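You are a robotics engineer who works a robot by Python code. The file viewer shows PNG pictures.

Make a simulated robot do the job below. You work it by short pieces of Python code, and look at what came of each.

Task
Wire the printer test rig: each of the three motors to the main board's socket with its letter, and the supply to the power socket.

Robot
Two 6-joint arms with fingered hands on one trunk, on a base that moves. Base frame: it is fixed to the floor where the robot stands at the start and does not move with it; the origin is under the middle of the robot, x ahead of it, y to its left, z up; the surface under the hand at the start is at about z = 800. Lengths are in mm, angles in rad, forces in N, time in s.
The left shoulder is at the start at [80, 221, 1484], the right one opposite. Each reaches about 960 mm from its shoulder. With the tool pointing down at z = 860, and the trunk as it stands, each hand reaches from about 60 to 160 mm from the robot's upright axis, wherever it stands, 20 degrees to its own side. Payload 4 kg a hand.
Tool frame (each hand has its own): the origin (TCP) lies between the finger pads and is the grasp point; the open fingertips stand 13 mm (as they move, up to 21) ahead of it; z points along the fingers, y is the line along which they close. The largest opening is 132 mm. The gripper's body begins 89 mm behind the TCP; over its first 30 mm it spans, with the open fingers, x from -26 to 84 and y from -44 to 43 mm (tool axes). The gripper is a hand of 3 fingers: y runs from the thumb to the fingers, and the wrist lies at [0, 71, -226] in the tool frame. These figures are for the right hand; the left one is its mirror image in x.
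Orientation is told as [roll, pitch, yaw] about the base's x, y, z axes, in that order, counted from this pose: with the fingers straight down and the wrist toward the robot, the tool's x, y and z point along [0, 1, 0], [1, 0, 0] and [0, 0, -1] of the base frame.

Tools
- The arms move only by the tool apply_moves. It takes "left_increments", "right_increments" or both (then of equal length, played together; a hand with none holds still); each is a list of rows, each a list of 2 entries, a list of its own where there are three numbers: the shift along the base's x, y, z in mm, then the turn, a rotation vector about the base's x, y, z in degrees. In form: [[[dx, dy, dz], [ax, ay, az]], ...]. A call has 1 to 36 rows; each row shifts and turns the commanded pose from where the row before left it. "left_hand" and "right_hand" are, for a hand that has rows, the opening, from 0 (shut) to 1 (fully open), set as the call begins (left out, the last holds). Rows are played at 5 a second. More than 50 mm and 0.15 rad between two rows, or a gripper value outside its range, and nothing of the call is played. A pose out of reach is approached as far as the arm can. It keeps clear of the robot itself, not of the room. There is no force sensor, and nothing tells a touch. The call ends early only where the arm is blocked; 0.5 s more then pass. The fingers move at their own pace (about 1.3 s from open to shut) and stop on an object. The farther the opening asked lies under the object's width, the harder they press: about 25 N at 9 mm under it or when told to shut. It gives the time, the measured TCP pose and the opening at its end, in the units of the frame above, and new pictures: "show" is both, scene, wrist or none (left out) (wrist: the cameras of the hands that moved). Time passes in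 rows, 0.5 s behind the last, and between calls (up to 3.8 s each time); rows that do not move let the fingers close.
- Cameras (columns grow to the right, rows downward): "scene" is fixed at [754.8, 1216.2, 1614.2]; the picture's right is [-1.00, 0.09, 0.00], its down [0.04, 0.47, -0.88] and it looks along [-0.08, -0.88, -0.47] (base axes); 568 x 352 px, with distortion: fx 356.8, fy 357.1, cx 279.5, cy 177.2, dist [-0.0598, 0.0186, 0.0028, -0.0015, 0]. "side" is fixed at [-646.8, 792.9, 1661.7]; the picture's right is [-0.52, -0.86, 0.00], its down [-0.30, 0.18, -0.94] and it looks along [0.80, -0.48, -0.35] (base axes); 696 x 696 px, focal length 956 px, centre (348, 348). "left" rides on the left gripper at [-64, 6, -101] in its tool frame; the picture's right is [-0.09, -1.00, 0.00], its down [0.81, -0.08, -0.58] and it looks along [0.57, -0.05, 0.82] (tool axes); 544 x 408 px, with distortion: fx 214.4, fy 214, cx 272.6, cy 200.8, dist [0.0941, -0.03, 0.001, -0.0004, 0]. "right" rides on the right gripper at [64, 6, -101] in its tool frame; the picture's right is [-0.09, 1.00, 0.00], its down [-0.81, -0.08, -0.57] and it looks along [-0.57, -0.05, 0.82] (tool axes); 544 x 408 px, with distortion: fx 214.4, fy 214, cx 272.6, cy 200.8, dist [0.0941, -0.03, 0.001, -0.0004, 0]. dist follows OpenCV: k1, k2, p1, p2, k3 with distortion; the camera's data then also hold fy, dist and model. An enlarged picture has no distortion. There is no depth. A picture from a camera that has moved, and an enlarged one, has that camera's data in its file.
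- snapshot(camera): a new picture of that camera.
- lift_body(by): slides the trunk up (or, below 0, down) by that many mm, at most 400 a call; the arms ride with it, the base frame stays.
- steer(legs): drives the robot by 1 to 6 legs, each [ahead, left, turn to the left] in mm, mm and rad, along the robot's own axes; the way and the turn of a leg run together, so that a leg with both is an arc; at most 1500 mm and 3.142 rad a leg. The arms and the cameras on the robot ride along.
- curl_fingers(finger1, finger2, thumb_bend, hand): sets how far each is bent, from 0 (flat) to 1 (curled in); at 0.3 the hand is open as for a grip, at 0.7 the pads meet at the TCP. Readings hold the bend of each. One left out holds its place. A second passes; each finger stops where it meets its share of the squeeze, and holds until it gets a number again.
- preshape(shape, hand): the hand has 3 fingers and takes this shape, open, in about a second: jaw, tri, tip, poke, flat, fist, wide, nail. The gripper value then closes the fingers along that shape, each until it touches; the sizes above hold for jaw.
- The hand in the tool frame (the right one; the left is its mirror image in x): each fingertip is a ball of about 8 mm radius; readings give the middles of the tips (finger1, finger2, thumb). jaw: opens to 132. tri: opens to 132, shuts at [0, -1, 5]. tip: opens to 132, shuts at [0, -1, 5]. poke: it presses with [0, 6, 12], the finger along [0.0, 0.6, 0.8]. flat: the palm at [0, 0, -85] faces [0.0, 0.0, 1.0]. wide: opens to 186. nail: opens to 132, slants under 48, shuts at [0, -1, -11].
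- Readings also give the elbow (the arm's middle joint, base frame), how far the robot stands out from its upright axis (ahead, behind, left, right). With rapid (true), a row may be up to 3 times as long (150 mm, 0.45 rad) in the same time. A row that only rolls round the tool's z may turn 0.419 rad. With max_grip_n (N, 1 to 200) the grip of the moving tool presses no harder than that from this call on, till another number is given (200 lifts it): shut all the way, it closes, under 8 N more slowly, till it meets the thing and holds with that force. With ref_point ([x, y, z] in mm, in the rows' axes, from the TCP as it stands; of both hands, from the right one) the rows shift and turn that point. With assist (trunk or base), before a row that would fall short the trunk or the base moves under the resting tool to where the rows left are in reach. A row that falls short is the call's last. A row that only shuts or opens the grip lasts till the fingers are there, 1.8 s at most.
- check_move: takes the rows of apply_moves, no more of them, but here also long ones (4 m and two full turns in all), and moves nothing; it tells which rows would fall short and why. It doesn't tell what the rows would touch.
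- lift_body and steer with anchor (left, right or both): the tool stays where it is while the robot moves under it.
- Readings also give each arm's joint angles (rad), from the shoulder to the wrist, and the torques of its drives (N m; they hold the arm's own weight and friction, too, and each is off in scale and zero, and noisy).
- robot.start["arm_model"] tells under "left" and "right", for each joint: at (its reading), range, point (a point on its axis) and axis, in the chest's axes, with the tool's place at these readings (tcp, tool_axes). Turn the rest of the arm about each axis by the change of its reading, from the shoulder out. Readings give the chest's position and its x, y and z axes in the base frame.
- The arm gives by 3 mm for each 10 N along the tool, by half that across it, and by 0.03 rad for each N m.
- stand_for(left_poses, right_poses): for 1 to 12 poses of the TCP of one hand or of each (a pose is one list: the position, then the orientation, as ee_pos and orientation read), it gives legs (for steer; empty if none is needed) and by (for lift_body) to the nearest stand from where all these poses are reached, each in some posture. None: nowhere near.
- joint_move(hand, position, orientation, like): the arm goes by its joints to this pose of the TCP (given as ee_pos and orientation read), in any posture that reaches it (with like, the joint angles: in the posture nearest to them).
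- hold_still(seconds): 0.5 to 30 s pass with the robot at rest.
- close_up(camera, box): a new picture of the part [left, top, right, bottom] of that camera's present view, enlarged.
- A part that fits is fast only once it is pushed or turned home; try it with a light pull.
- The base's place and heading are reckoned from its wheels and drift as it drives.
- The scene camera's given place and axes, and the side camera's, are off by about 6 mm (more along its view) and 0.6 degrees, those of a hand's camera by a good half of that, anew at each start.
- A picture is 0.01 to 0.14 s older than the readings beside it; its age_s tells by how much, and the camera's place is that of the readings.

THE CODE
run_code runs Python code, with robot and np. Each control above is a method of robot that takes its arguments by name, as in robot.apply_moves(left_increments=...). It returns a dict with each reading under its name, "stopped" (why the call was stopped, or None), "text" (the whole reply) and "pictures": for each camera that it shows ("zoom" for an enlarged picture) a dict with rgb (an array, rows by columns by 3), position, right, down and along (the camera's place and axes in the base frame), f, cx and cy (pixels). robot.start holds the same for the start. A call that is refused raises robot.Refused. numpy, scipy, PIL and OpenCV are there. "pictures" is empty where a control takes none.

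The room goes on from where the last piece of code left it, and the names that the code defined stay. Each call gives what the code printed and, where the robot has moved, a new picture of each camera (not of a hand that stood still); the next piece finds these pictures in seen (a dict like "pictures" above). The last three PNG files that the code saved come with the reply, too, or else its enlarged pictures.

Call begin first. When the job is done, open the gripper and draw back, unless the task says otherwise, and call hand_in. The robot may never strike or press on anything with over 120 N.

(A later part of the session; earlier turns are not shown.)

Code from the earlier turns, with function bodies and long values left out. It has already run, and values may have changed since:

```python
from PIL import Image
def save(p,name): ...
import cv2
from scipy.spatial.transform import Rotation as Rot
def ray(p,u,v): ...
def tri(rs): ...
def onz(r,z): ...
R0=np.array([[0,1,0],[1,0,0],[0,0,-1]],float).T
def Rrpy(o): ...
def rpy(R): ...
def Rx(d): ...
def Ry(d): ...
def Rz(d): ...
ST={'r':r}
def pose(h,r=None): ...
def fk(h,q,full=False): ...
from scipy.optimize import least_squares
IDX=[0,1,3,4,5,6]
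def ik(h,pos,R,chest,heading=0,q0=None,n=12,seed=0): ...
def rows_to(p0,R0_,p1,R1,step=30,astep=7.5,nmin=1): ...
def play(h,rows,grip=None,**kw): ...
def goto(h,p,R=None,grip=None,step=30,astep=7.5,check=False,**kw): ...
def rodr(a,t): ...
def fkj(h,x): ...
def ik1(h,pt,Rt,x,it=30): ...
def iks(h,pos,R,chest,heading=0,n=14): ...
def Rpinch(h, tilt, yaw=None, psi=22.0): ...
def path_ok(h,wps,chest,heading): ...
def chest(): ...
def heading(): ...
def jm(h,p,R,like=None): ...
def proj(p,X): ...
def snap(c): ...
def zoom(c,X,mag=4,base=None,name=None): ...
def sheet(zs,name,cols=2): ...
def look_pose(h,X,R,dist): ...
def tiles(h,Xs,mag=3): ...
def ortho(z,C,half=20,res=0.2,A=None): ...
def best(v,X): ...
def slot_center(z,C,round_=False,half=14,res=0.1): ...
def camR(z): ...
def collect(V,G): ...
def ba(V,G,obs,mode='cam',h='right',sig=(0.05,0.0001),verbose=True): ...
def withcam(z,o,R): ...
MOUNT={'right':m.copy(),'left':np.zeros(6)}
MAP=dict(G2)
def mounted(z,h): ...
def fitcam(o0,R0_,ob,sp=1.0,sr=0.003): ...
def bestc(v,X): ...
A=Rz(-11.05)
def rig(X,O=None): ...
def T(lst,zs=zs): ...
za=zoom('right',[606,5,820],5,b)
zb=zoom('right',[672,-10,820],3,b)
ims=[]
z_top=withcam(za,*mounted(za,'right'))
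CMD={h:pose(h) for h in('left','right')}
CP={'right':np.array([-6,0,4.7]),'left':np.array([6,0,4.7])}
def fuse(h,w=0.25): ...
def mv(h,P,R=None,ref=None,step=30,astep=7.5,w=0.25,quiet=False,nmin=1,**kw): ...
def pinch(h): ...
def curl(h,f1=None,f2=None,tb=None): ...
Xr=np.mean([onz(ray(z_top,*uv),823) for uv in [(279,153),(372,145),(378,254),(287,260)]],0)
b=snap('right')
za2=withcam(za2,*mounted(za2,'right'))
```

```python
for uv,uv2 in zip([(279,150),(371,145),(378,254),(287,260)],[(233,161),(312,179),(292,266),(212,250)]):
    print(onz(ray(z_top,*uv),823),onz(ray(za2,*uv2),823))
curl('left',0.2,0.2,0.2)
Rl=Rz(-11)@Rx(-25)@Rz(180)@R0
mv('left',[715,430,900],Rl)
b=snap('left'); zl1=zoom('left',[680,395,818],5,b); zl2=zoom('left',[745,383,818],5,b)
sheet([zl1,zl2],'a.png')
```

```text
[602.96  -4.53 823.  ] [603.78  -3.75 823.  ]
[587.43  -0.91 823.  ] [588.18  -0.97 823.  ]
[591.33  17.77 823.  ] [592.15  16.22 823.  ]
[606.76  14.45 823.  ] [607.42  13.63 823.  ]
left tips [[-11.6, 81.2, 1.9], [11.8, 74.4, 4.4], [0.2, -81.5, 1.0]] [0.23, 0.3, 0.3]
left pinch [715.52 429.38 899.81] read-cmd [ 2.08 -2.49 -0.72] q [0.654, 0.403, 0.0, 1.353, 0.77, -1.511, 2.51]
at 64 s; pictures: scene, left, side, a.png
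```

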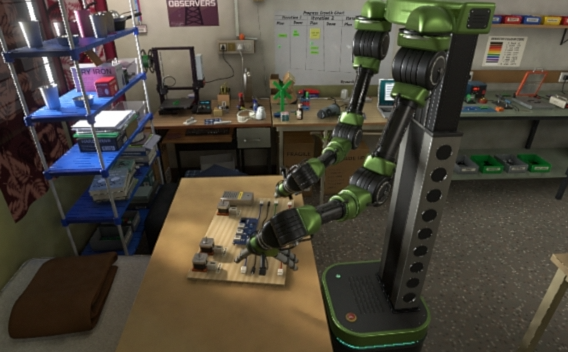

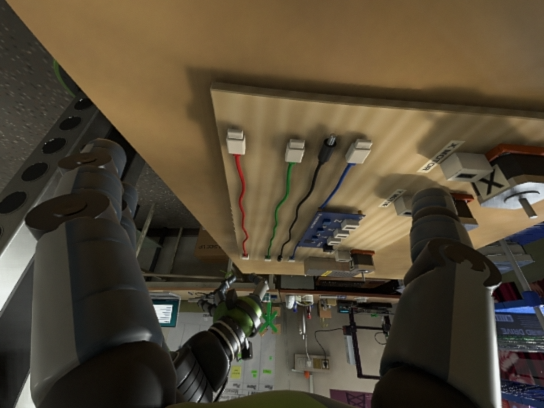

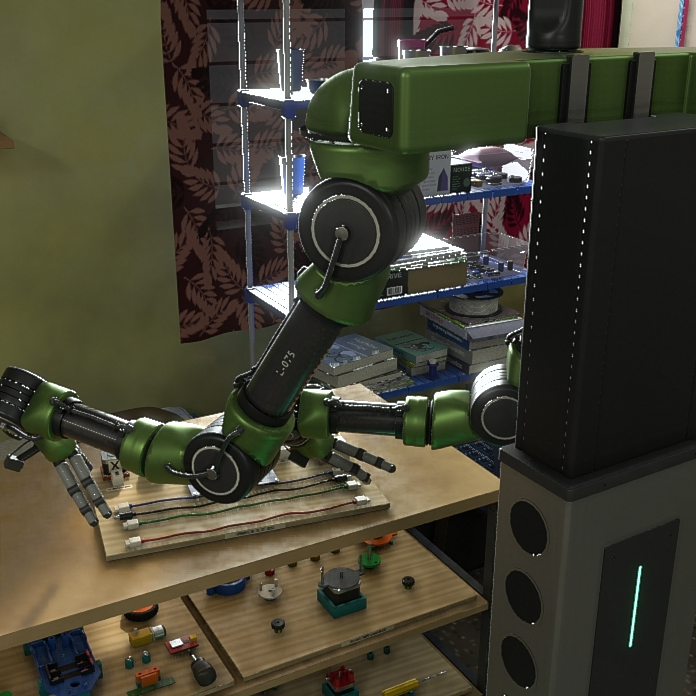

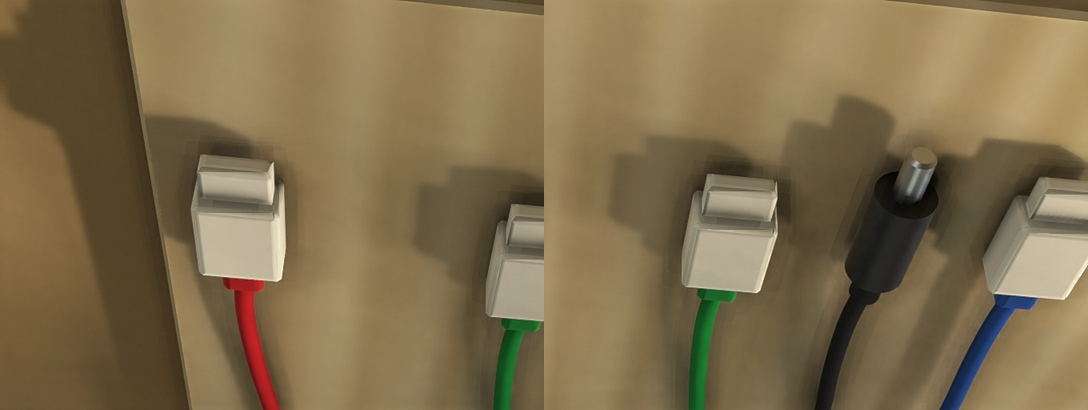

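```python
def plugpts(d):
    w,L,t,tw,tl,tt=d
    P={}
    for sx,nx in((-1,'l'),(1,'r')):
        for sz,nz in((-1,'b'),(1,'t')):
            P['F'+nx+nz]=np.array([sx*w/2,0,sz*t/2]);P['R'+nx+nz]=np.array([sx*w/2,-L,sz*t/2])
            P['T'+nx+nz]=np.array([sx*tw/2,tl,sz*tt/2]);P['B'+nx+nz]=np.array([sx*tw/2,0,sz*tt/2])
    return P
# plug frame: x = width (right when looking forward from above), y = forward, z = up
ob1=(zl1,{'Flt':(191,211),'Frt':(284,217),'Rlt':(200,275),'Rrt':(282,281),'Tlb':(200,155),'Trb':(274,161),'Tlt':(198,169),'Trt':(274,176),'Blt':(200,200),'Brt':(273,205),'Frb':(285,182)})
ob2=(z_top,{'Flt':(278,151),'Frt':(372,144),'Rrt':(379,255),'Rlt':(286,262),'Tlt':(284,114),'Trt':(355,109),'Flb':(271,163),'Rlb':(277,262)})
ob3=(za2,{'Flt':(231,160),'Frt':(313,178),'Rrt':(296,266),'Rlt':(210,250),'Tlt':(245,132),'Trt':(309,146)})
def f(x):
    P=plugpts(np.r_[16,x[:5]]);r=[]
    for i,(z,o) in enumerate([ob1,ob2,ob3]):
        e=x[5+4*i:][:4];R=Rz(e[3])
        for k,uv in o.items(): r+=list(proj(z,e[:3]+R@P[k])[0]-uv)
    return np.array(r)
o=least_squares(f,[20,10,12,8,4.5,680,400,817,-11,595,-3,817,169,595,-3,817,169]);print(o.x,np.abs(o.fun).max())
```

```text
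[ 17.99   8.11  12.85   6.95   3.58 675.62 399.7  820.86 -10.95 596.86  -1.23 825.24 168.02 596.25  -2.45 819.71 169.33] 3.9683628879193975
at 64 s; pictures: none, as the robot has not moved
```

```python
from PIL import ImageDraw
DIM=[16,19,9,13,7,4]
def cz(h,X,mag=4,b=None):
    z=zoom(h,X,mag,b)
    return withcam(z,*mounted(z,h)) if h in MOUNT else z
def circ(d,z,X,rad,col):
    u,v=proj(z,X)[0]; c=np.array(X)-z['position']; n=c/np.linalg.norm(c); a=np.cross(n,[0,0.3,1]);a/=np.linalg.norm(a);b=np.cross(n,a)
    t=np.linspace(0,2*np.pi,40); d.line([tuple(q) for q in proj(z,X+rad*(np.outer(np.cos(t),a)+np.outer(np.sin(t),b)))],fill=col)
def boxlines(d,z,X,R,lo,hi,col):
    c=np.array([[x,y,w] for x in(lo[0],hi[0]) for y in(lo[1],hi[1]) for w in(lo[2],hi[2])]); uv=proj(z,X+c@R.T)
    for i in range(8):
        for k in(1,2,4):
            if not i&k: d.line([tuple(uv[i]),tuple(uv[i|k])],fill=col)
def draw(z,plug=None,tips=None,pts=()):
    im=Image.fromarray(z['rgb'].copy());d=ImageDraw.Draw(im)
    if plug is not None:
        w,L,t,tw,tl,tt=DIM;X,R=plug
        boxlines(d,z,X,R,(-w/2,-L,-t/2),(w/2,0,t/2),(255,0,255));boxlines(d,z,X,R,(-tw/2,0,-tt/2),(tw/2,tl,tt/2),(0,255,255))
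    if tips:
        p,R=CMD[tips]
        for t in ST['r'][tips+'_fingertips']: circ(d,z,p+R@np.array(t),8,(255,255,0))
    for X in pts:
        u,v=proj(z,X)[0];d.line([(u-5,v),(u+5,v)],fill=(0,255,0));d.line([(u,v-5),(u,v+5)],fill=(0,255,0))
    return np.array(im)
curl('right',0,0.585,0.635)
mv('right',[598,10.2,832],Rpinch('right',50,yaw=-11.5))
z=cz('right',[597,5,820],4)
sheet([z,draw(z,(np.array([595.5,-2.5,816.5]),Rz(168.5)),'right')],'a.png')
```

```text
right tips [[11.7, 104.1, -13.4], [-11.9, 26.5, 6.2], [0.3, -20.4, 4.1]] [0.0, 0.58, 0.63]
right pinch [598.04  10.37 832.01] read-cmd [0.19 0.62 0.02] q [-0.887, 0.372, 0.0, 1.101, -0.812, -1.606, -2.702]
at 66 s; pictures: scene, right, side, a.png
```

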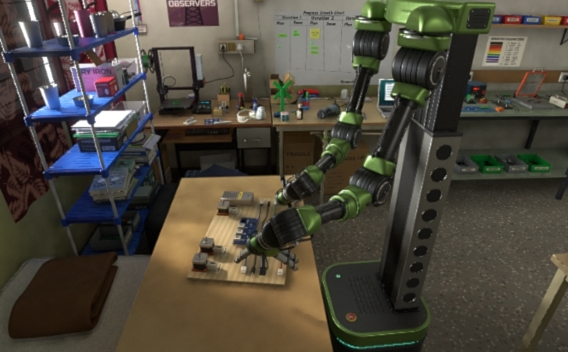

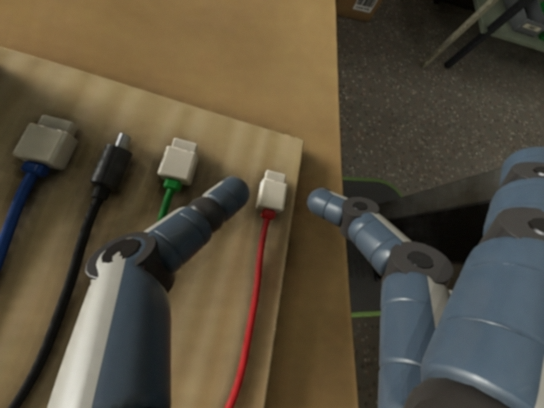

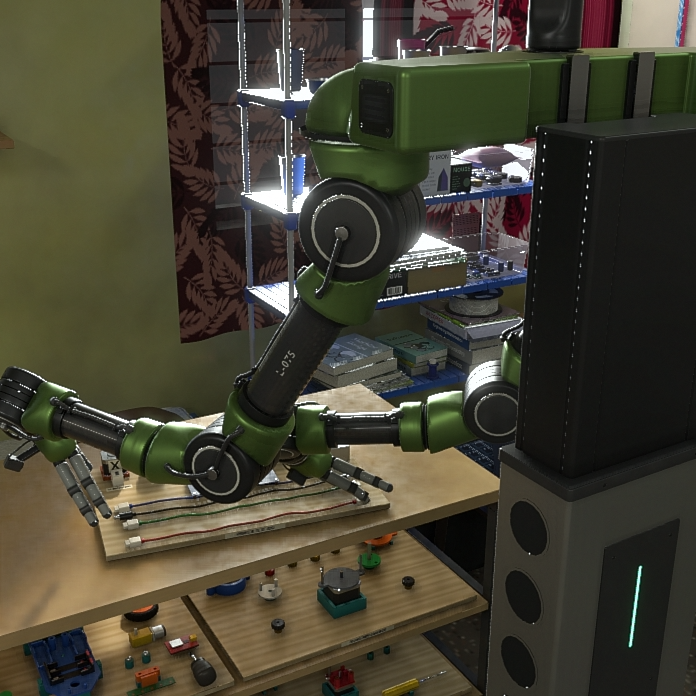

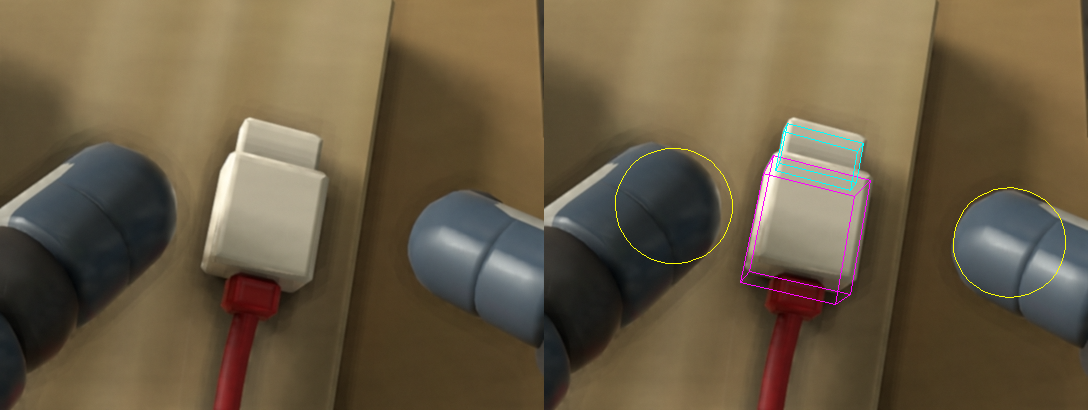

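```python
def tq(h,n=3):
    return np.mean([robot.hold_still(seconds=0.5)[h+'_joint torques'] for _ in range(n)],0)[IDX]
def rpin(h):
    p,R=pose(h);return p+R@CP[h]
for zz in (826,824,822,821,820,819):
    r=mv('right',[597.6,9.6,zz],w=0,quiet=True); print(zz,rpin('right'),np.array(r['right_joint torques'])[IDX],r['right_fingertips'][2])
z=cz('right',[597,5,820],4)
sheet([z,zoom('side',[597,5,830],6)['rgb'][140:550]],'a.png')
```

```text
826 [599.38   8.78 824.73] [-0.52 17.7   6.84 -0.79 -0.07 -0.17] [0.3, -20.4, 4.1]
824 [598.08   9.58 823.73] [-0.08 16.8   5.99 -0.29  0.16  0.17] [0.3, -20.4, 4.1]
822 [599.72  10.14 823.41] [-0.74 16.09  5.22  0.58  0.76  0.47] [0.7, -19.4, 3.1]
821 [598.45   8.51 824.2 ] [-0.81 14.64  4.63  1.29  1.79  0.75] [0.0, -20.6, 4.3]
820 [600.44  11.42 824.8 ] [-1.28 10.92  4.27  1.81  1.54  0.84] [-0.1, -18.6, 6.4]
819 [599.34   8.81 824.  ] [-1.18 12.78  4.13  1.71  2.18  0.8 ] [0.1, -19.7, 3.2]
at 71 s; pictures: scene, right, side, a.png
```

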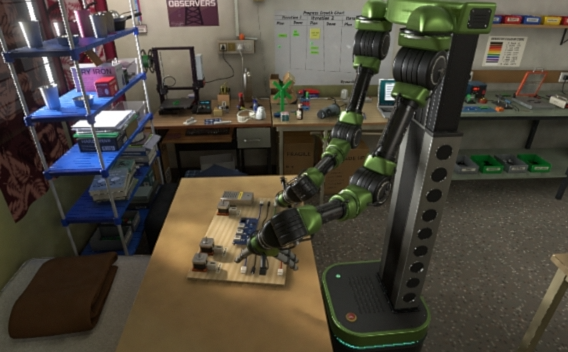

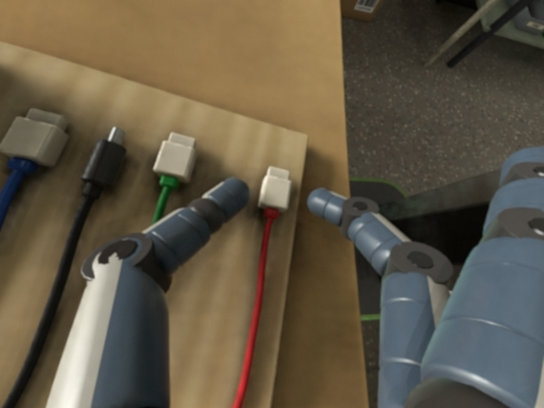

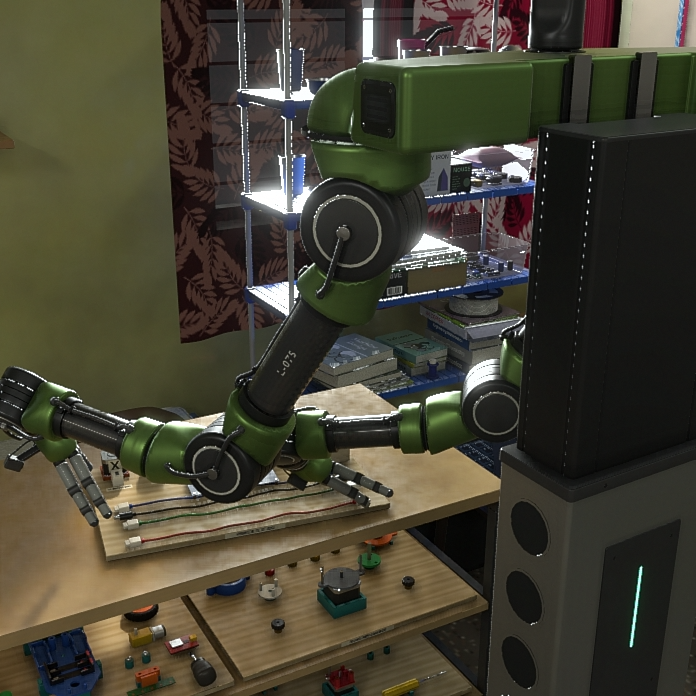

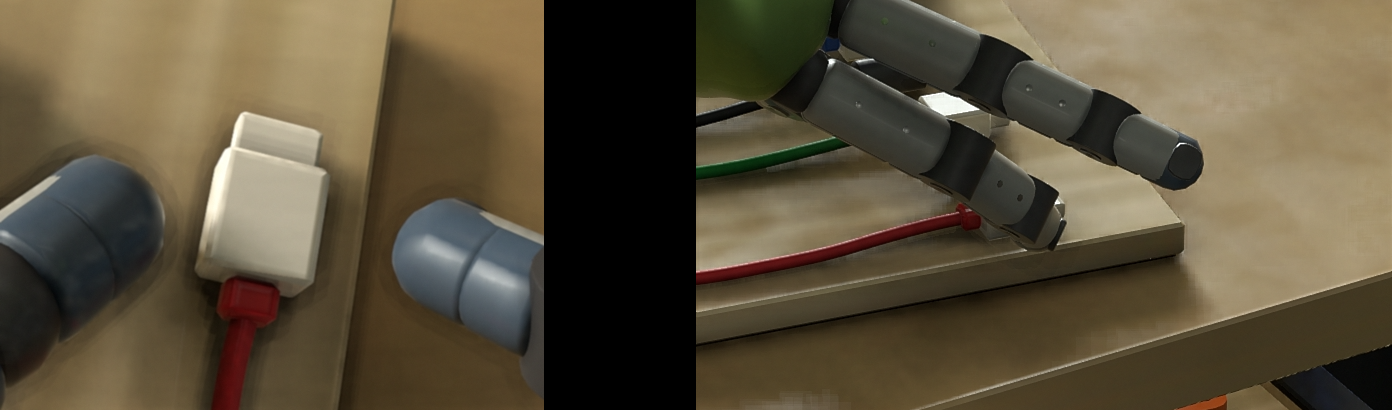

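```python
mv('right',[597.6,9.6,822.8],w=0)
curl('right',None,0.72,0.72)
r=robot.hold_still(seconds=1.0);ST['r']=r;print(r['right_fingertips'],r['right_bend'],r['right_joint torques'])
z=cz('right',[597,5,820],4)
sheet([z,zoom('side',[597,5,830],6)['rgb'][140:550]],'a.png')
```

```text
right pinch [597.6   9.6 822.8] read-cmd [2.49 0.44 1.72] q [-0.888, 0.379, 0.0, 1.065, -0.819, -1.59, -2.679]
right tips [[11.7, 104.1, -13.4], [-12.2, 15.4, 6.6], [-0.1, -8.8, 4.9]] [0.0, 0.64, 0.7]
[[11.7, 104.1, -13.4], [-12.8, 16.9, 7.0], [0.5, -8.1, 5.0]] [0.0, 0.64, 0.7] [0.09, 15.64, -0.24, 6.54, -0.48, -0.29, 0.02]
at 74 s; pictures: scene, right, side, a.png
```

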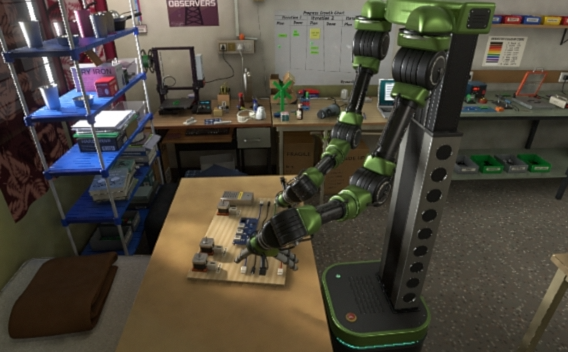

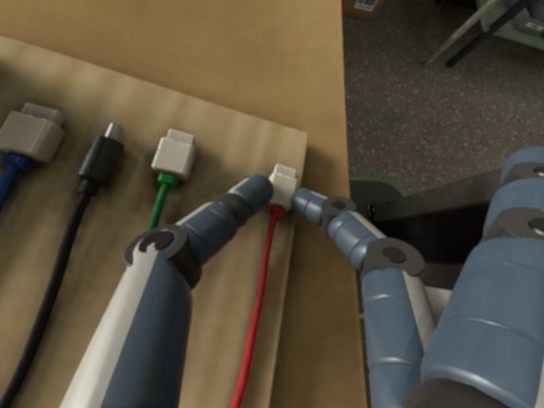

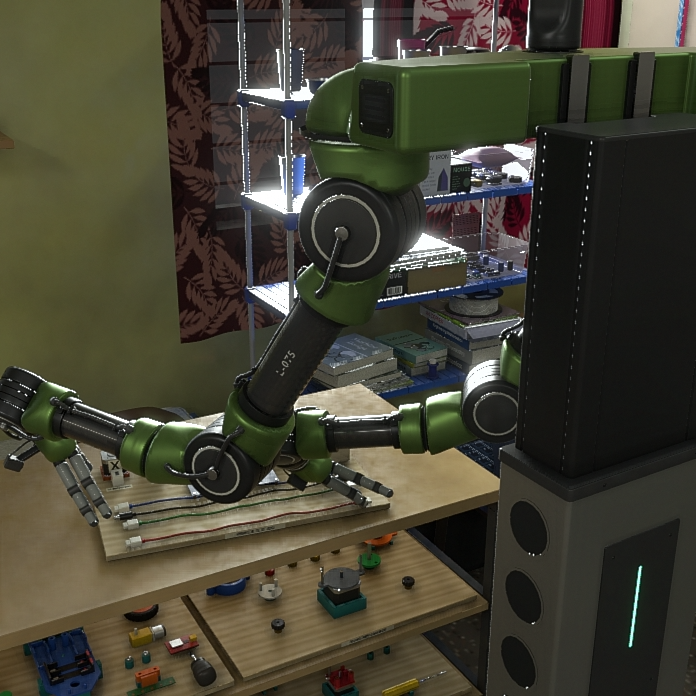

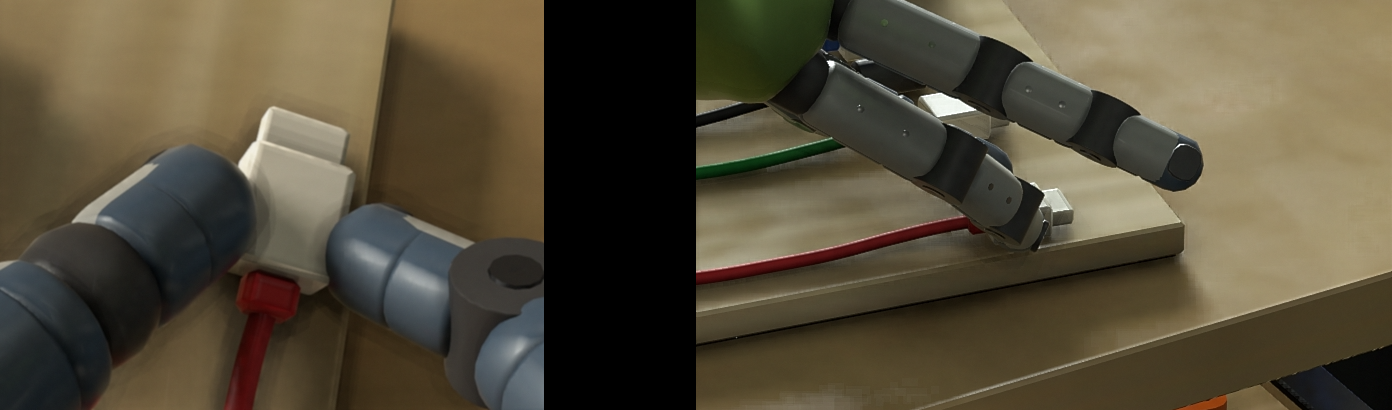

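```python
mv('right',[597.6,9.6,834],w=0,step=4)
r=ST['r'];print(r['right_fingertips'],r['right_bend'])
z=cz('right',[597,5,830],4)
sheet([z,zoom('side',[597,5,835],6)['rgb'][140:550]],'a.png')
```

```text
right pinch [597.6   9.6 834. ] read-cmd [0.79 0.24 0.02] q [-0.887, 0.368, 0.0, 1.112, -0.813, -1.611, -2.709]
[[11.7, 104.1, -13.4], [-12.1, 17.7, 6.8], [0.5, -8.1, 5.0]] [0.0, 0.64, 0.7]
at 75 s; pictures: scene, right, side, a.png
```

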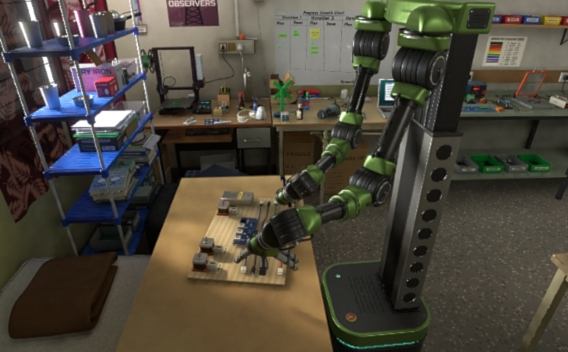

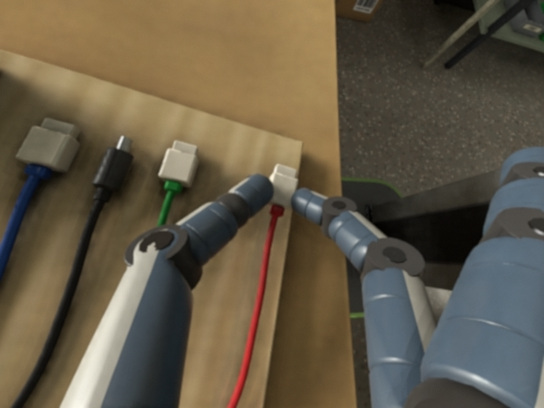

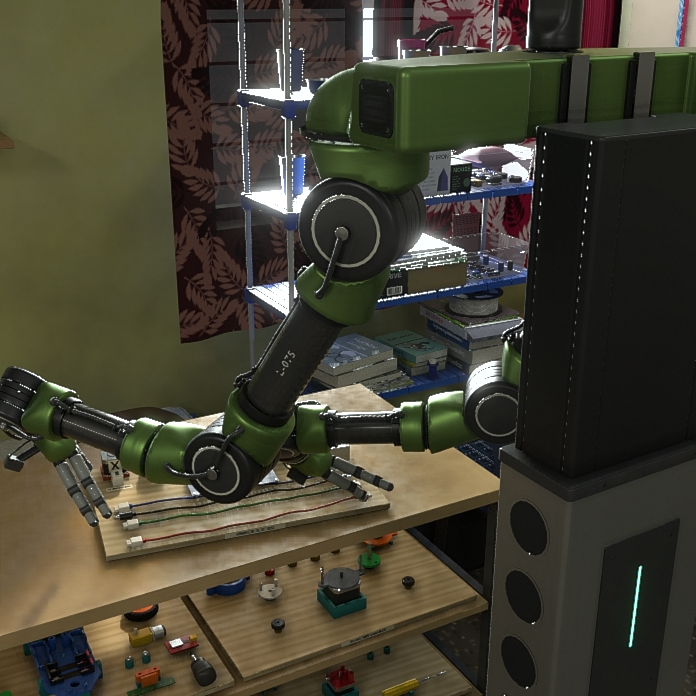

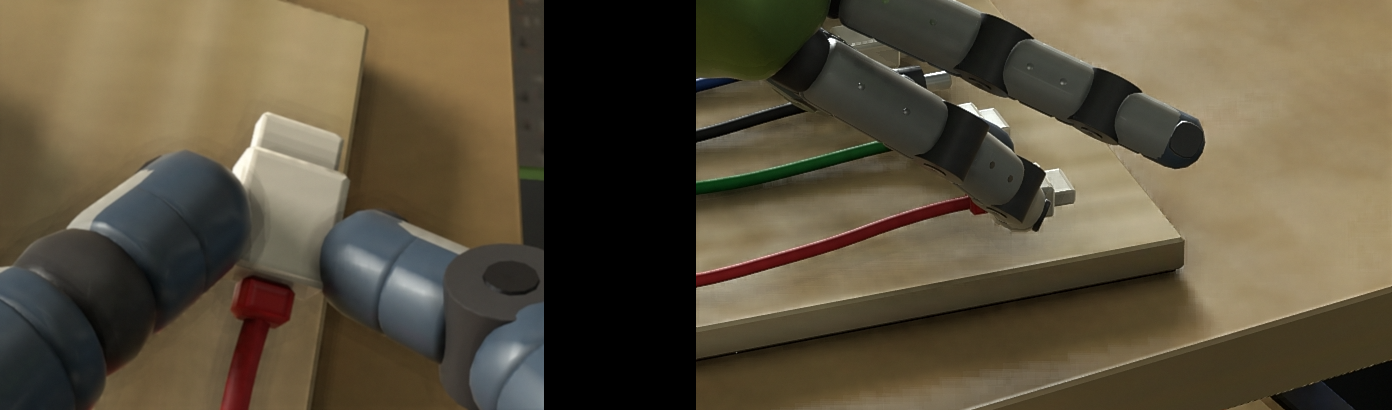

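```python
zin0=z
mv('right',[620,50,885],Rpinch('right',25,yaw=-11.5),step=15,astep=4)
mv('right',[690,120,905],Rpinch('right',-40,yaw=-11.5),step=15,astep=5)
r=ST['r'];print(r['right_fingertips'],r['right_bend'])
z=cz('right',(280,190),4)
sheet([z,zoom('scene',pinch('right'),5)['rgb']],'a.png')
```

```text
right pinch [620.15  49.83 884.95] read-cmd [ 0.61 -0.66 -0.21] q [-0.82, 0.267, 0.0, 1.548, -0.6, -1.548, -2.719]
right pinch [690.32 119.77 904.9 ] read-cmd [ 1.25 -0.92 -0.42] q [-0.485, 0.03, 0.0, 1.714, 0.246, -0.637, -2.688]
[[11.7, 104.1, -13.4], [-12.1, 17.7, 6.8], [-0.2, -6.7, 4.7]] [0.0, 0.64, 0.7]
at 80 s; pictures: scene, right, side, a.png
```

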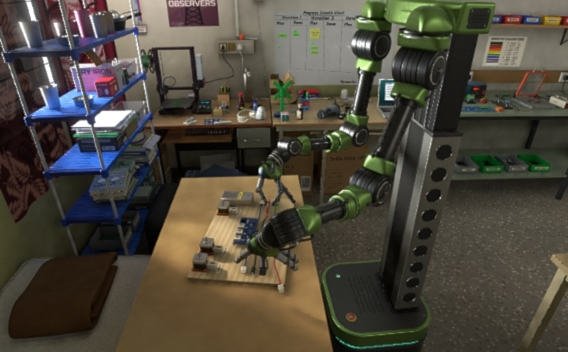

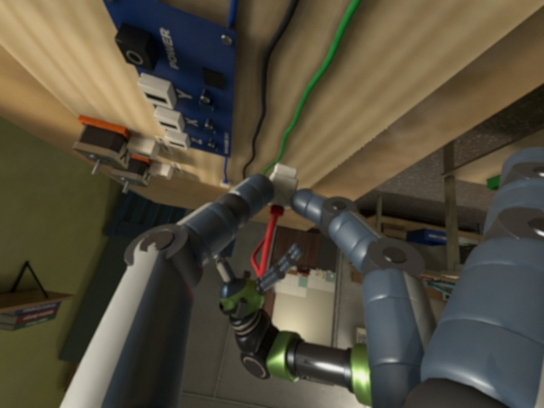

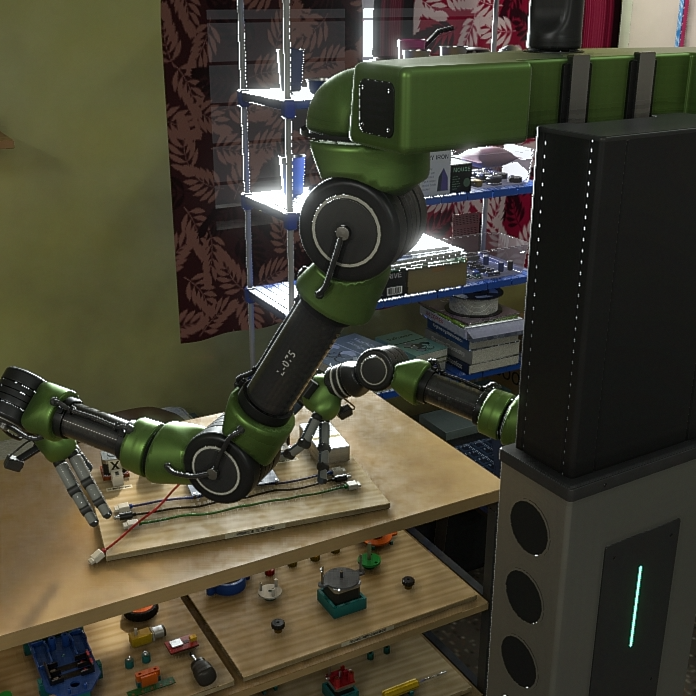

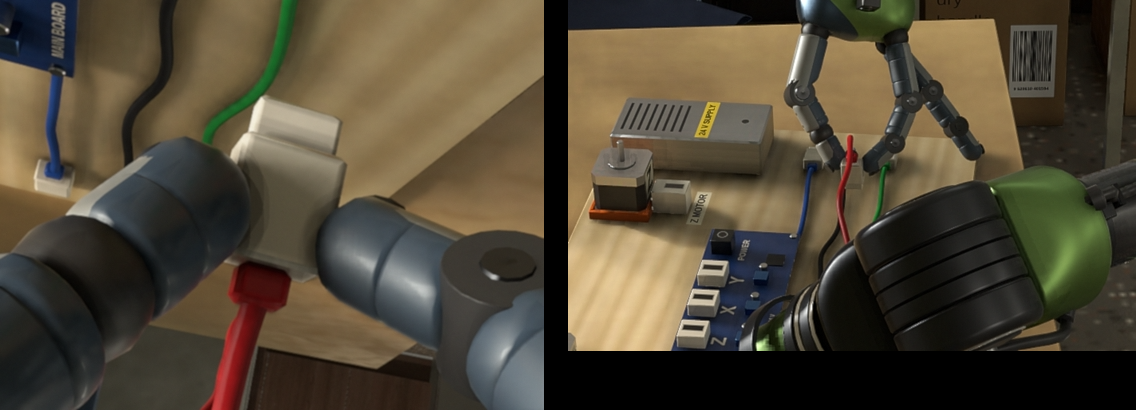

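```python
curl('left',0.42,0.42,0.35)
Ro=Ry(-45)@Rz(180)@R0
po=look_pose('left',MAP['bX'],Ro,300);print(po,iks('left',po,Ro,chest(),heading()))
mv('left',[700,400,990],step=30)
mv('left',po+[0,0,0],Ro,ref=[0,0,0])
mv('right',MAP['bX']+[0,0,55],Rpinch('right',-40),step=15)
mv('right',MAP['bX']+[0,0,33],step=10)
def views(X,name='a.png',mags=(4,6,6)):
    zs=[cz('right',X,mags[0]),cz('left',X,mags[1]),zoom('side',X,mags[2])]
    return zs
zs=views(MAP['bX']+[0,0,8])
sheet([zs[0],zs[1],zs[2]['rgb'][143:553,76:620]],'a.png',3)
```

```text
left tips [[-12.0, 62.3, 5.3], [12.3, 60.5, 6.2], [-0.4, -67.2, 3.8]] [0.38, 0.38, 0.35]
[692.92 291.53 927.52] [array([ 0.3 , -0.36,  2.  , -2.08,  0.33, -1.07]), array([ 0.3 , -0.36,  2.  ,  1.06, -0.33,  2.08])]
left pinch [699.62 400.43 989.91] read-cmd [-1.51  1.71 -0.33] q [0.632, 0.374, 0.0, 1.663, 0.768, -1.698, 2.719]
left pinch [695.97 284.97 923.97] read-cmd [-1.12 -2.23 -0.92] q [0.283, -0.365, 0.0, 2.014, 1.031, -0.323, 2.112]
right pinch [802.73 185.39 887.41] read-cmd [ 1.29 -0.55 -0.71] q [-0.496, 0.401, 0.0, 1.162, 0.325, -0.468, -2.779]
right pinch [802.78 185.27 865.38] read-cmd [ 1.5  -1.05 -0.81] q [-0.494, 0.414, 0.0, 1.082, 0.377, -0.401, -2.838]
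at 89 s; pictures: scene, right, left, side, a.png
```

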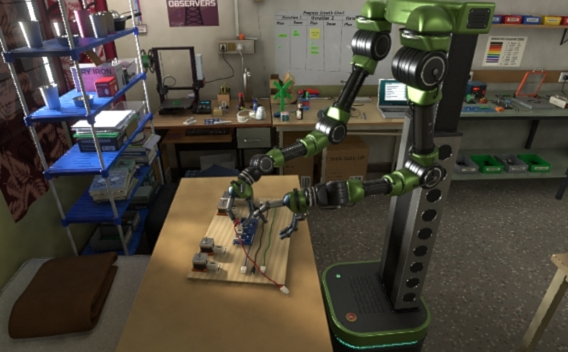

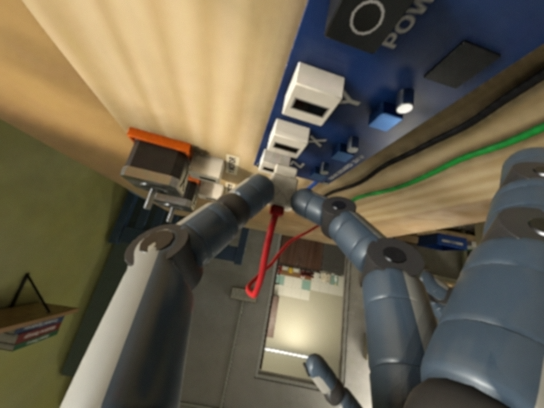

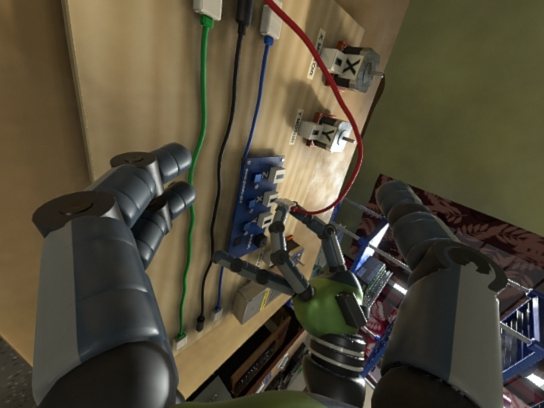

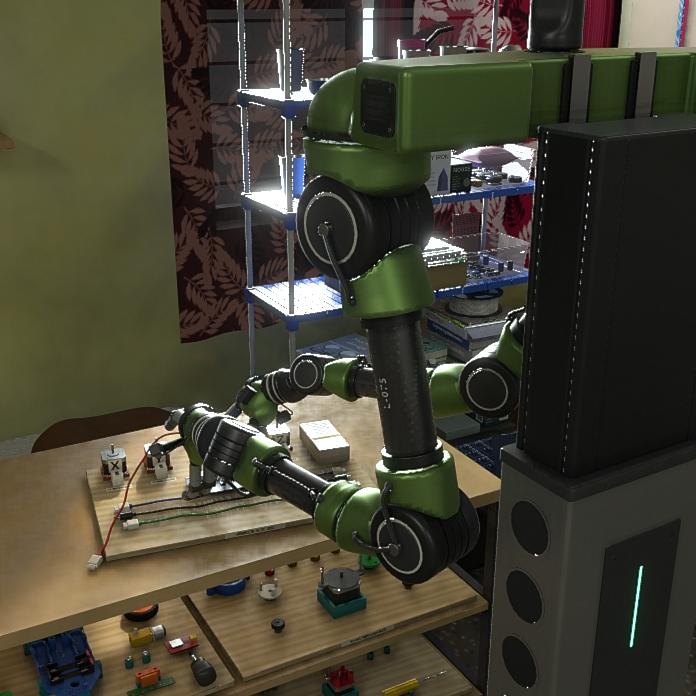

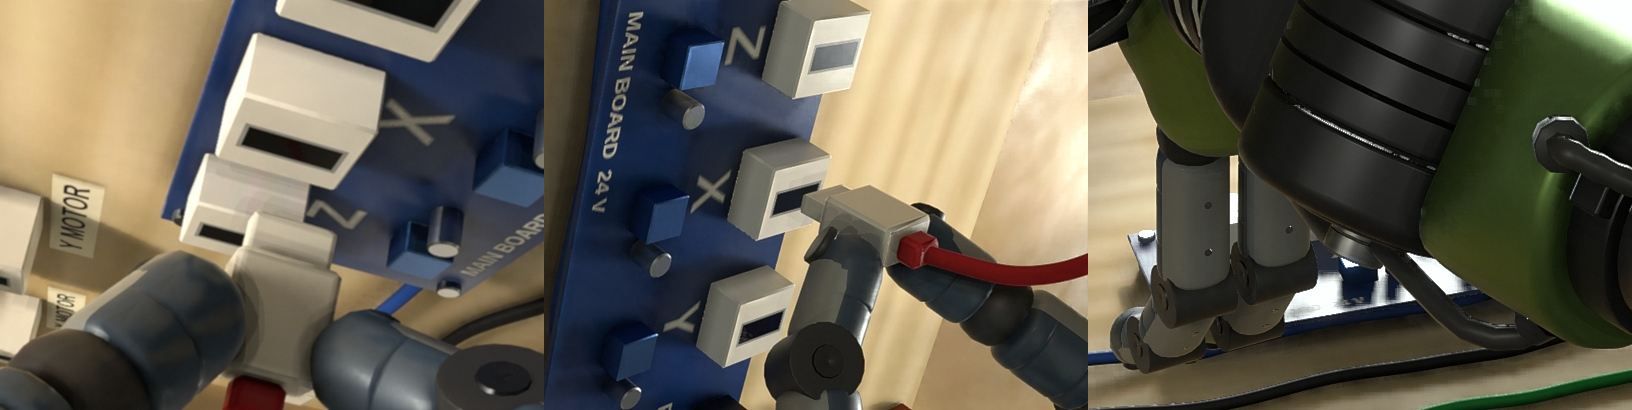

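```python
def upright(z,X,size=420,mmpx=0.1):
    """virtual camera looking at X with world z up"""
    o=np.array(z['position']);al=np.array(X,float)-o;d=np.linalg.norm(al);al/=d
    up=np.array([0,0,1.]) if abs(al[2])<0.93 else A[:,0]
    ri=np.cross(al,up);ri/=np.linalg.norm(ri);dn=np.cross(al,ri);f=d/mmpx;c=(size-1)/2
    yy,xx=np.mgrid[:size,:size];P=o+(al+((xx-c)/f)[...,None]*ri+((yy-c)/f)[...,None]*dn)*d
    uv=proj(z,P.reshape(-1,3)).reshape(size,size,2).astype(np.float32)
    return dict(rgb=cv2.remap(z['rgb'],uv[...,0],uv[...,1],cv2.INTER_CUBIC),position=o,right=ri,down=dn,along=al,f=f,cx=c,cy=c)
def tie(z,k,half=16,verbose=True):
    X,s=slot_center(z,MAP[k],k in('bP','sup'),half=half)
    o=np.array(z['position']);d=(X-o)/np.linalg.norm(X-o);e=MAP[k]-X;e-=d*(e@d)
    if verbose:print('tie',k,round(s,2),e)
    return withcam(z,o+e,camR(z))
def socklines(d,z,k,col=(0,255,0)):
    X=MAP[k]
    if k in('bP','sup'):
        t=np.linspace(0,2*np.pi,40);d.line([tuple(q) for q in proj(z,X+3.75*np.c_[np.cos(t),np.sin(t),0*t])],fill=col)
    else: boxlines(d,z,X,A,(-7.3,-2.9,0),(7.3,2.9,0),col)
def show(zs,X,plug=None,k=None,name='a.png',size=420,mmpx=0.12,raw=True):
    us=[upright(z,X,size,mmpx) for z in zs];ims=[u['rgb'] for u in us] if raw else []
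    for u in us:
        im=Image.fromarray(draw(u,plug));d=ImageDraw.Draw(im)
        if k: socklines(d,u,k)
        ims.append(np.array(im))
    sheet(ims,name,len(zs) );return us
zr=tie(zs[0],'bX');zl=tie(zs[1],'bX',half=20)
Rdown=A@np.array([[-1,0,0],[0,0,-1],[0,-1,0]],float).T   # columns: width, forward(down), top face normal (toward -v)
print(np.linalg.det(Rdown))
us=show([zr,zl],MAP['bX']+[0,0,18],(MAP['bX']+[0,0,19],Rdown),'bX',size=500,mmpx=0.11)
```

```text
tie bX 0.99 [1.41 1.25 2.16]
tie bX 0.88 [ 0.22  1.74 -1.59]
0.9999999999999997
at 89 s; pictures: a.png
```

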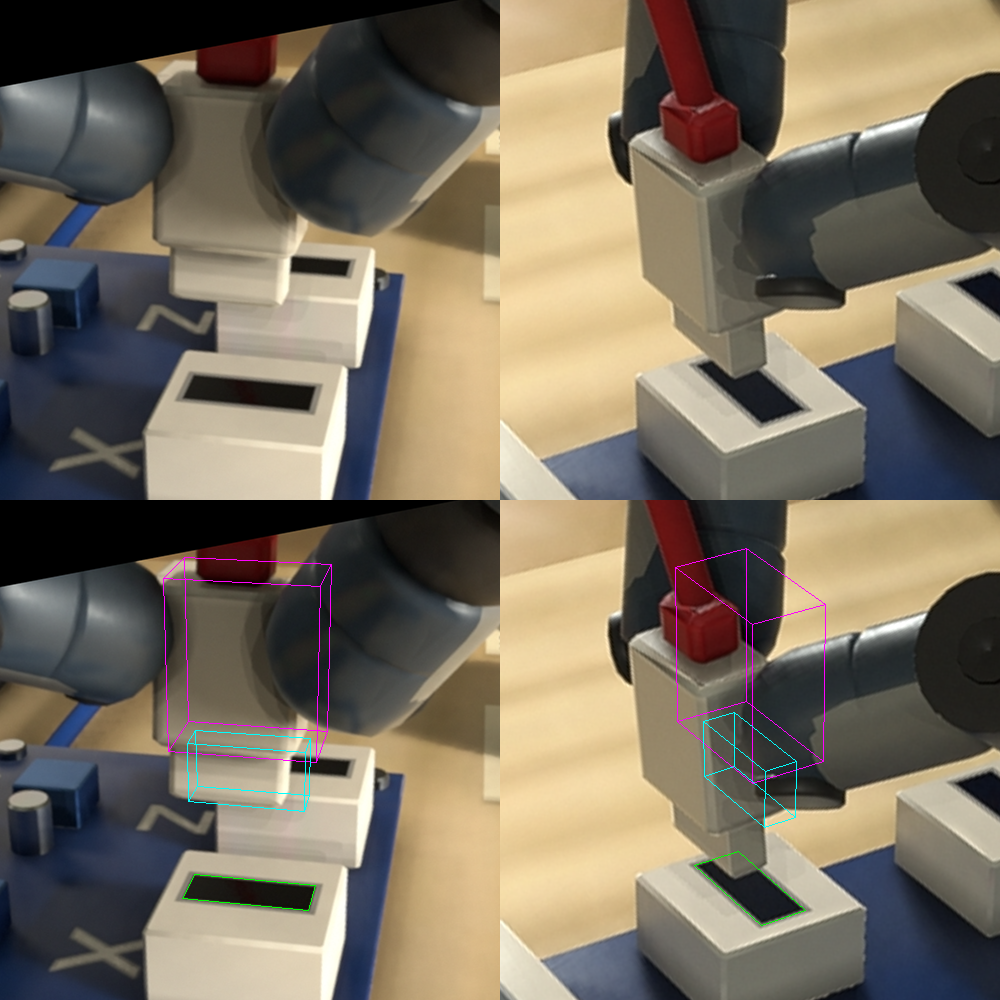

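```python
def fitclicks(us,obs_,X0,R0_,dims=False,W=None):
    global DIM
    W=W or us[0]['rgb'].shape[1]
    def f(x):
        d=x[6:12] if dims else DIM
        P=plugpts(d);R=Rot.from_rotvec(x[3:6]).as_matrix()@R0_;r=[]
        for i,(z,o) in enumerate(zip(us,obs_)):
            for k,uv in o.items(): r+=list(proj(z,x[:3]+R@P[k])[0]-[uv[0]-i*W,uv[1]])
        return np.array(r)
    o=least_squares(f,np.r_[X0,0,0,0,DIM if dims else []])
    print('clicks max res',np.abs(o.fun).max().round(1),o.x[6:])
    return o.x[:3],Rot.from_rotvec(o.x[3:6]).as_matrix()@R0_
def plugboxes(d):
    w,L,t,tw,tl,tt=d
    return [(np.array([-w/2,-L,-t/2]),np.array([w/2,0,t/2]),0.9),(np.array([-tw/2,-1,-tt/2]),np.array([tw/2,tl,tt/2]),0.5)]
def raybox(o,P,lo,hi):
    d=P-o; d=np.where(np.abs(d)<1e-9,1e-9,d);t1=(lo-o)/d;t2=(hi-o)/d
    tn=np.minimum(t1,t2).max(1);tf=np.maximum(t1,t2).min(1);return (tn<tf)&(tn<1)
def edge_samples(o,d):
    """o: camera in plug frame. returns list of (box, axis, signs, s, normal)"""
    out=[];B=plugboxes(d)
    for bi,(lo,hi,r) in enumerate(B):
        for ax in range(3):
            a1,a2=[a for a in range(3) if a!=ax]
            for s1 in(-1,1):
                for s2 in(-1,1):
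                    v1=s1*(o[a1]-(hi if s1>0 else lo)[a1])>0;v2=s2*(o[a2]-(hi if s2>0 else lo)[a2])>0
                    if not(v1 or v2):continue
                    if bi==1 and ((a1==1 and s1<0) or (a2==1 and s2<0)):continue
                    n=max(2,int((hi[ax]-lo[ax]-2*r)/0.8))
                    for s in np.linspace(0.1,0.9,n): out.append((bi,ax,a1,s1,a2,s2,s,v1 and v2))
    return out
def sample_pts(S_,o,d):
    B=plugboxes(d);P=[];Tn=[]
    for bi,ax,a1,s1,a2,s2,s,cr in S_:
        lo,hi,r=B[bi];p=np.zeros(3);p[ax]=lo[ax]+s*(hi[ax]-lo[ax]);p[a1]=(hi[a1]-r) if s1>0 else (lo[a1]+r);p[a2]=(hi[a2]-r) if s2>0 else(lo[a2]+r)
        t=np.zeros(3);t[ax]=1;m=np.zeros(3);m[a1]=s1;m[a2]=s2;m/=1.41421
        if cr:n=m
        else:
            n=np.cross(t,p-o);n/=np.linalg.norm(n);n*=np.sign(n@m)
        P.append(p+r*n);Tn.append(t)
    return np.array(P),np.array(Tn)
def tipsw(h):
    p,R=CMD[h];return [p+R@np.array(t) for t in ST['r'][h+'_fingertips']]
def refine(us,X,R,balls=(),dims=False,ranges=(10,6,4,3),sock=None,rotprior=0.1):
    global DIM
    d=np.array(DIM,float);gs=[cv2.GaussianBlur(u['rgb'].astype(np.float32),(0,0),1.2) for u in us];Rinit=R
    for rg in ranges:
        M=[]
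        for u,g in zip(us,gs):
            o=R.T@(u['position']-X);S_=edge_samples(o,d);P,Tn=sample_pts(S_,o,d);Pw=X+P@R.T;ok=np.ones(len(P),bool)
            for bi,(lo,hi,r) in enumerate(plugboxes(d)):
                other=np.array([s[0]!=bi for s in S_]);ok&=~(other&raybox(o,P,lo-0.3,hi+0.3))
            for c in balls:
                dd=Pw-u['position'];L=np.linalg.norm(dd,axis=1);dd=dd/L[:,None];t=dd@(c-u['position'])
                ok&=~((np.linalg.norm(u['position']+dd*t[:,None]-c,axis=1)<10)&(t<L+4))
            if sock is not None: ok&=Pw[:,2]>sock+0.3
            uv=proj(u,Pw);tg=proj(u,Pw+Tn@R.T*0.1)-uv;tg/=np.linalg.norm(tg,axis=1)[:,None];nn=np.c_[-tg[:,1],tg[:,0]]
            k=np.arange(-rg-1,rg+1.01,0.5);Q=uv[:,None]+nn[:,None]*k[None,:,None]
            val=sum(cv2.remap(g,(Q[...,0]+tg[:,0,None]*a).astype(np.float32),(Q[...,1]+tg[:,1,None]*a).astype(np.float32),cv2.INTER_LINEAR) for a in(-2,0,2))/3
            gr=np.linalg.norm(val[:,4:]-val[:,:-4],axis=2)/2;kk=k[2:-2];sc=gr*np.exp(-(kk/rg)**2*0.7);j=sc.argmax(1);st=gr[np.arange(len(j)),j]
            ok&=(st>1.5)&(j>0)&(j<len(kk)-1)
            wt=np.sqrt(np.minimum(st,10)/10)*np.array([0.4 if s[7] else 1 for s in S_])
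            M.append((u,o,[s for s,q in zip(S_,ok) if q],P[ok],(uv+nn*kk[j][:,None])[ok],nn[ok],wt[ok]))
        def f(x):
            RR=Rot.from_rotvec(x[3:6]).as_matrix()@R;r=[]
            for u,o,S_,P,tgt,nn,wt in M:
                if len(P)==0: continue
                if dims:P=sample_pts(S_,o,x[6:])[0]
                r.append(((proj(u,x[:3]+P@RR.T)-tgt)*nn).sum(1)*wt)
            return np.r_[np.concatenate(r),Rot.from_matrix(RR@Rinit.T).as_rotvec()/rotprior,(x[:3]-X)/3]
        s=least_squares(f,np.r_[X,0,0,0,d if dims else []],loss='cauchy',f_scale=1.0)
        X=s.x[:3];R=Rot.from_rotvec(s.x[3:6]).as_matrix()@R
        if dims:d=s.x[6:]
    print('edges',[len(m[3]) for m in M],'median res px',np.median(np.abs(s.fun[:-6])).round(2),d if dims else '')
    if dims: DIM=list(d)
    return X,R
def report(X,R,k):
    tip=X+R@[0,DIM[4],0];Rt=Rdown if (R[:,0]@Rdown[:,0])>0 else Rdown@Ry(180)
    e=A.T@Rot.from_matrix(R@Rt.T).as_rotvec(degrees=True);print('tip rel slot (u,v,z)',A.T@(tip-MAP[k]),'angles about u,v,z',e);return tip,Rt
X1,R1=fitclicks(us,[{'Frt':(153,245),'Flt':(290,256),'Flb':(306,231),'Rrt':(157,85),'Trt':(168,297),'Tlt':(281,305),'Tlb':(291,292)},
 {'Rlb':(628,136),'Rrb':(697,195),'Flb':(643,279),'Frb':(712,336),'Tlb':(673,329),'Trb':(733,378),'Trt':(767,364)}],MAP['bX']+[0,0,19],Rdown,dims=True)
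report(X1,R1,'bX')
X1,R1=refine(us,X1,R1,tipsw('right')[1:],dims=True);report(X1,R1,'bX')
us=show([zr,zl],X1,(X1,R1),'bX',size=500,mmpx=0.11,raw=False)
```

```text
clicks max res 3.3 [15.53 17.8   9.14 13.3   6.92  4.53]
tip rel slot (u,v,z) [-3.6   6.01  9.39] angles about u,v,z [-5.35  0.64 -0.88]
edges [93, 136] median res px 0.39 [15.93 19.08  8.94 13.05  6.44  4.49]
tip rel slot (u,v,z) [-3.38  6.02  9.3 ] angles about u,v,z [-5.08  0.39  1.31]
at 89 s; pictures: a.png
```

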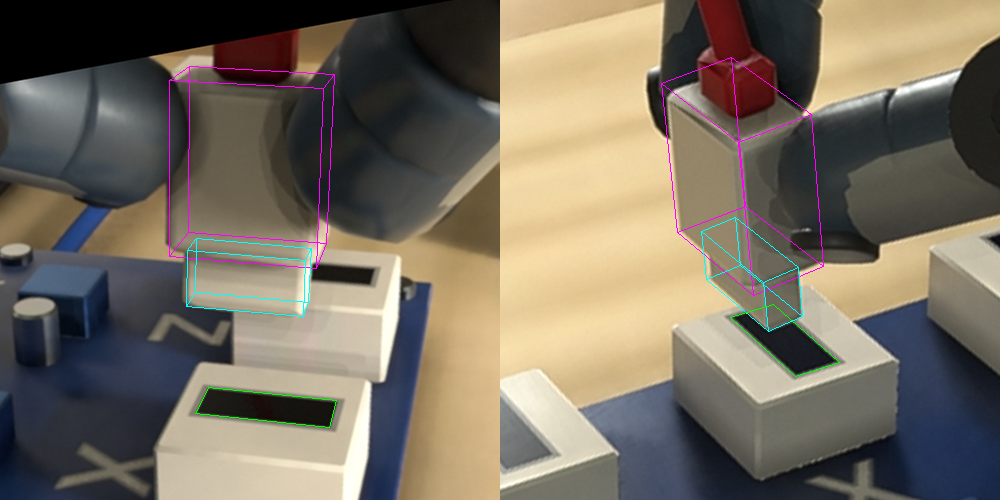

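```python
DIM=[16,18.6,9,13,6.8,4.5]
PL={}
def correct(h,X,R,k,height,ang=(0,0,0),duv=(0,0),frac=(1,1,1),**kw):
    tip,Rt=X+R@[0,DIM[4],0],(Rdown if (R[:,0]@Rdown[:,0])>0 else Rdown@Ry(180))
    Rt=Rot.from_rotvec(A@np.array(ang,float),degrees=True).as_matrix()@Rt
    rv=A@(np.array(frac)*(A.T@Rot.from_matrix(Rt@R.T).as_rotvec())); dR=Rot.from_rotvec(rv).as_matrix()
    goal=MAP[k]+A@[duv[0],duv[1],height]
    p,Rc=CMD[h];ref=Rc.T@(tip-OFF[h]-p)
    mv(h,goal-OFF[h],dR@Rc,ref=ref,w=0,**{'step':4,'astep':2,**kw})
    PL['X'],PL['R']=goal-dR@R@[0,DIM[4],0],dR@R
OFF={'right':np.array([1.4,1.2,2.1]),'left':np.zeros(3)}
def measure(h,k,name='a.png',notie=False,ranges=(12,8,5,3),mags=(4,6),sock=None,cams=None):
    o='left' if h=='right' else 'right'; X,R=PL['X'],PL['R'];C=MAP[k]+[0,0,9]
    za_,zb_=cz(h,C,mags[0]),cz(o,C,mags[1])
    if notie:
        za_=withcam(za_,za_['position']+PL['ta'],camR(za_));zb_=withcam(zb_,*PL['cb'])
    else:
        a=tie(za_,k);PL['ta']=a['position']-za_['position'];za_=a
        zb_=tie(zb_,k);PL['cb']=(zb_['position'],camR(zb_))
    PL['zs']=[za_,zb_]
    us=[upright(z,X,500,0.11) for z in(za_,zb_)]
    X,R=refine(us,X,R,[t+OFF[h] for t in tipsw(h)[1:]],ranges=ranges,sock=sock);report(X,R,k);PL['X'],PL['R']=X,R
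    show([za_,zb_],X,(X,R),k,size=420,mmpx=0.12,raw=False,name=name)
    return X,R
correct('right',X1,R1,'bX',4,ang=(-1.5,0,0))
print(tipsw('right'))
X,R=measure('right','bX')
```

```text
right pinch [804.32 177.11 860.12] read-cmd [ 1.15  0.68 -1.11] q [-0.473, 0.389, 0.0, 1.072, 0.538, -0.332, -2.967]
[array([705.34, 145.04, 834.56]), array([786.23, 181.85, 857.83]), array([812.07, 173.27, 858.19])]
tie bX 0.96 [0.13 0.33 0.76]
tie bX 0.87 [ 0.12  1.64 -1.61]
edges [90, 124] median res px 0.43 
tip rel slot (u,v,z) [ 0.1  -0.35  3.93] angles about u,v,z [-2.53 -0.8   0.67]
at 91 s; pictures: scene, right, side, a.png
```

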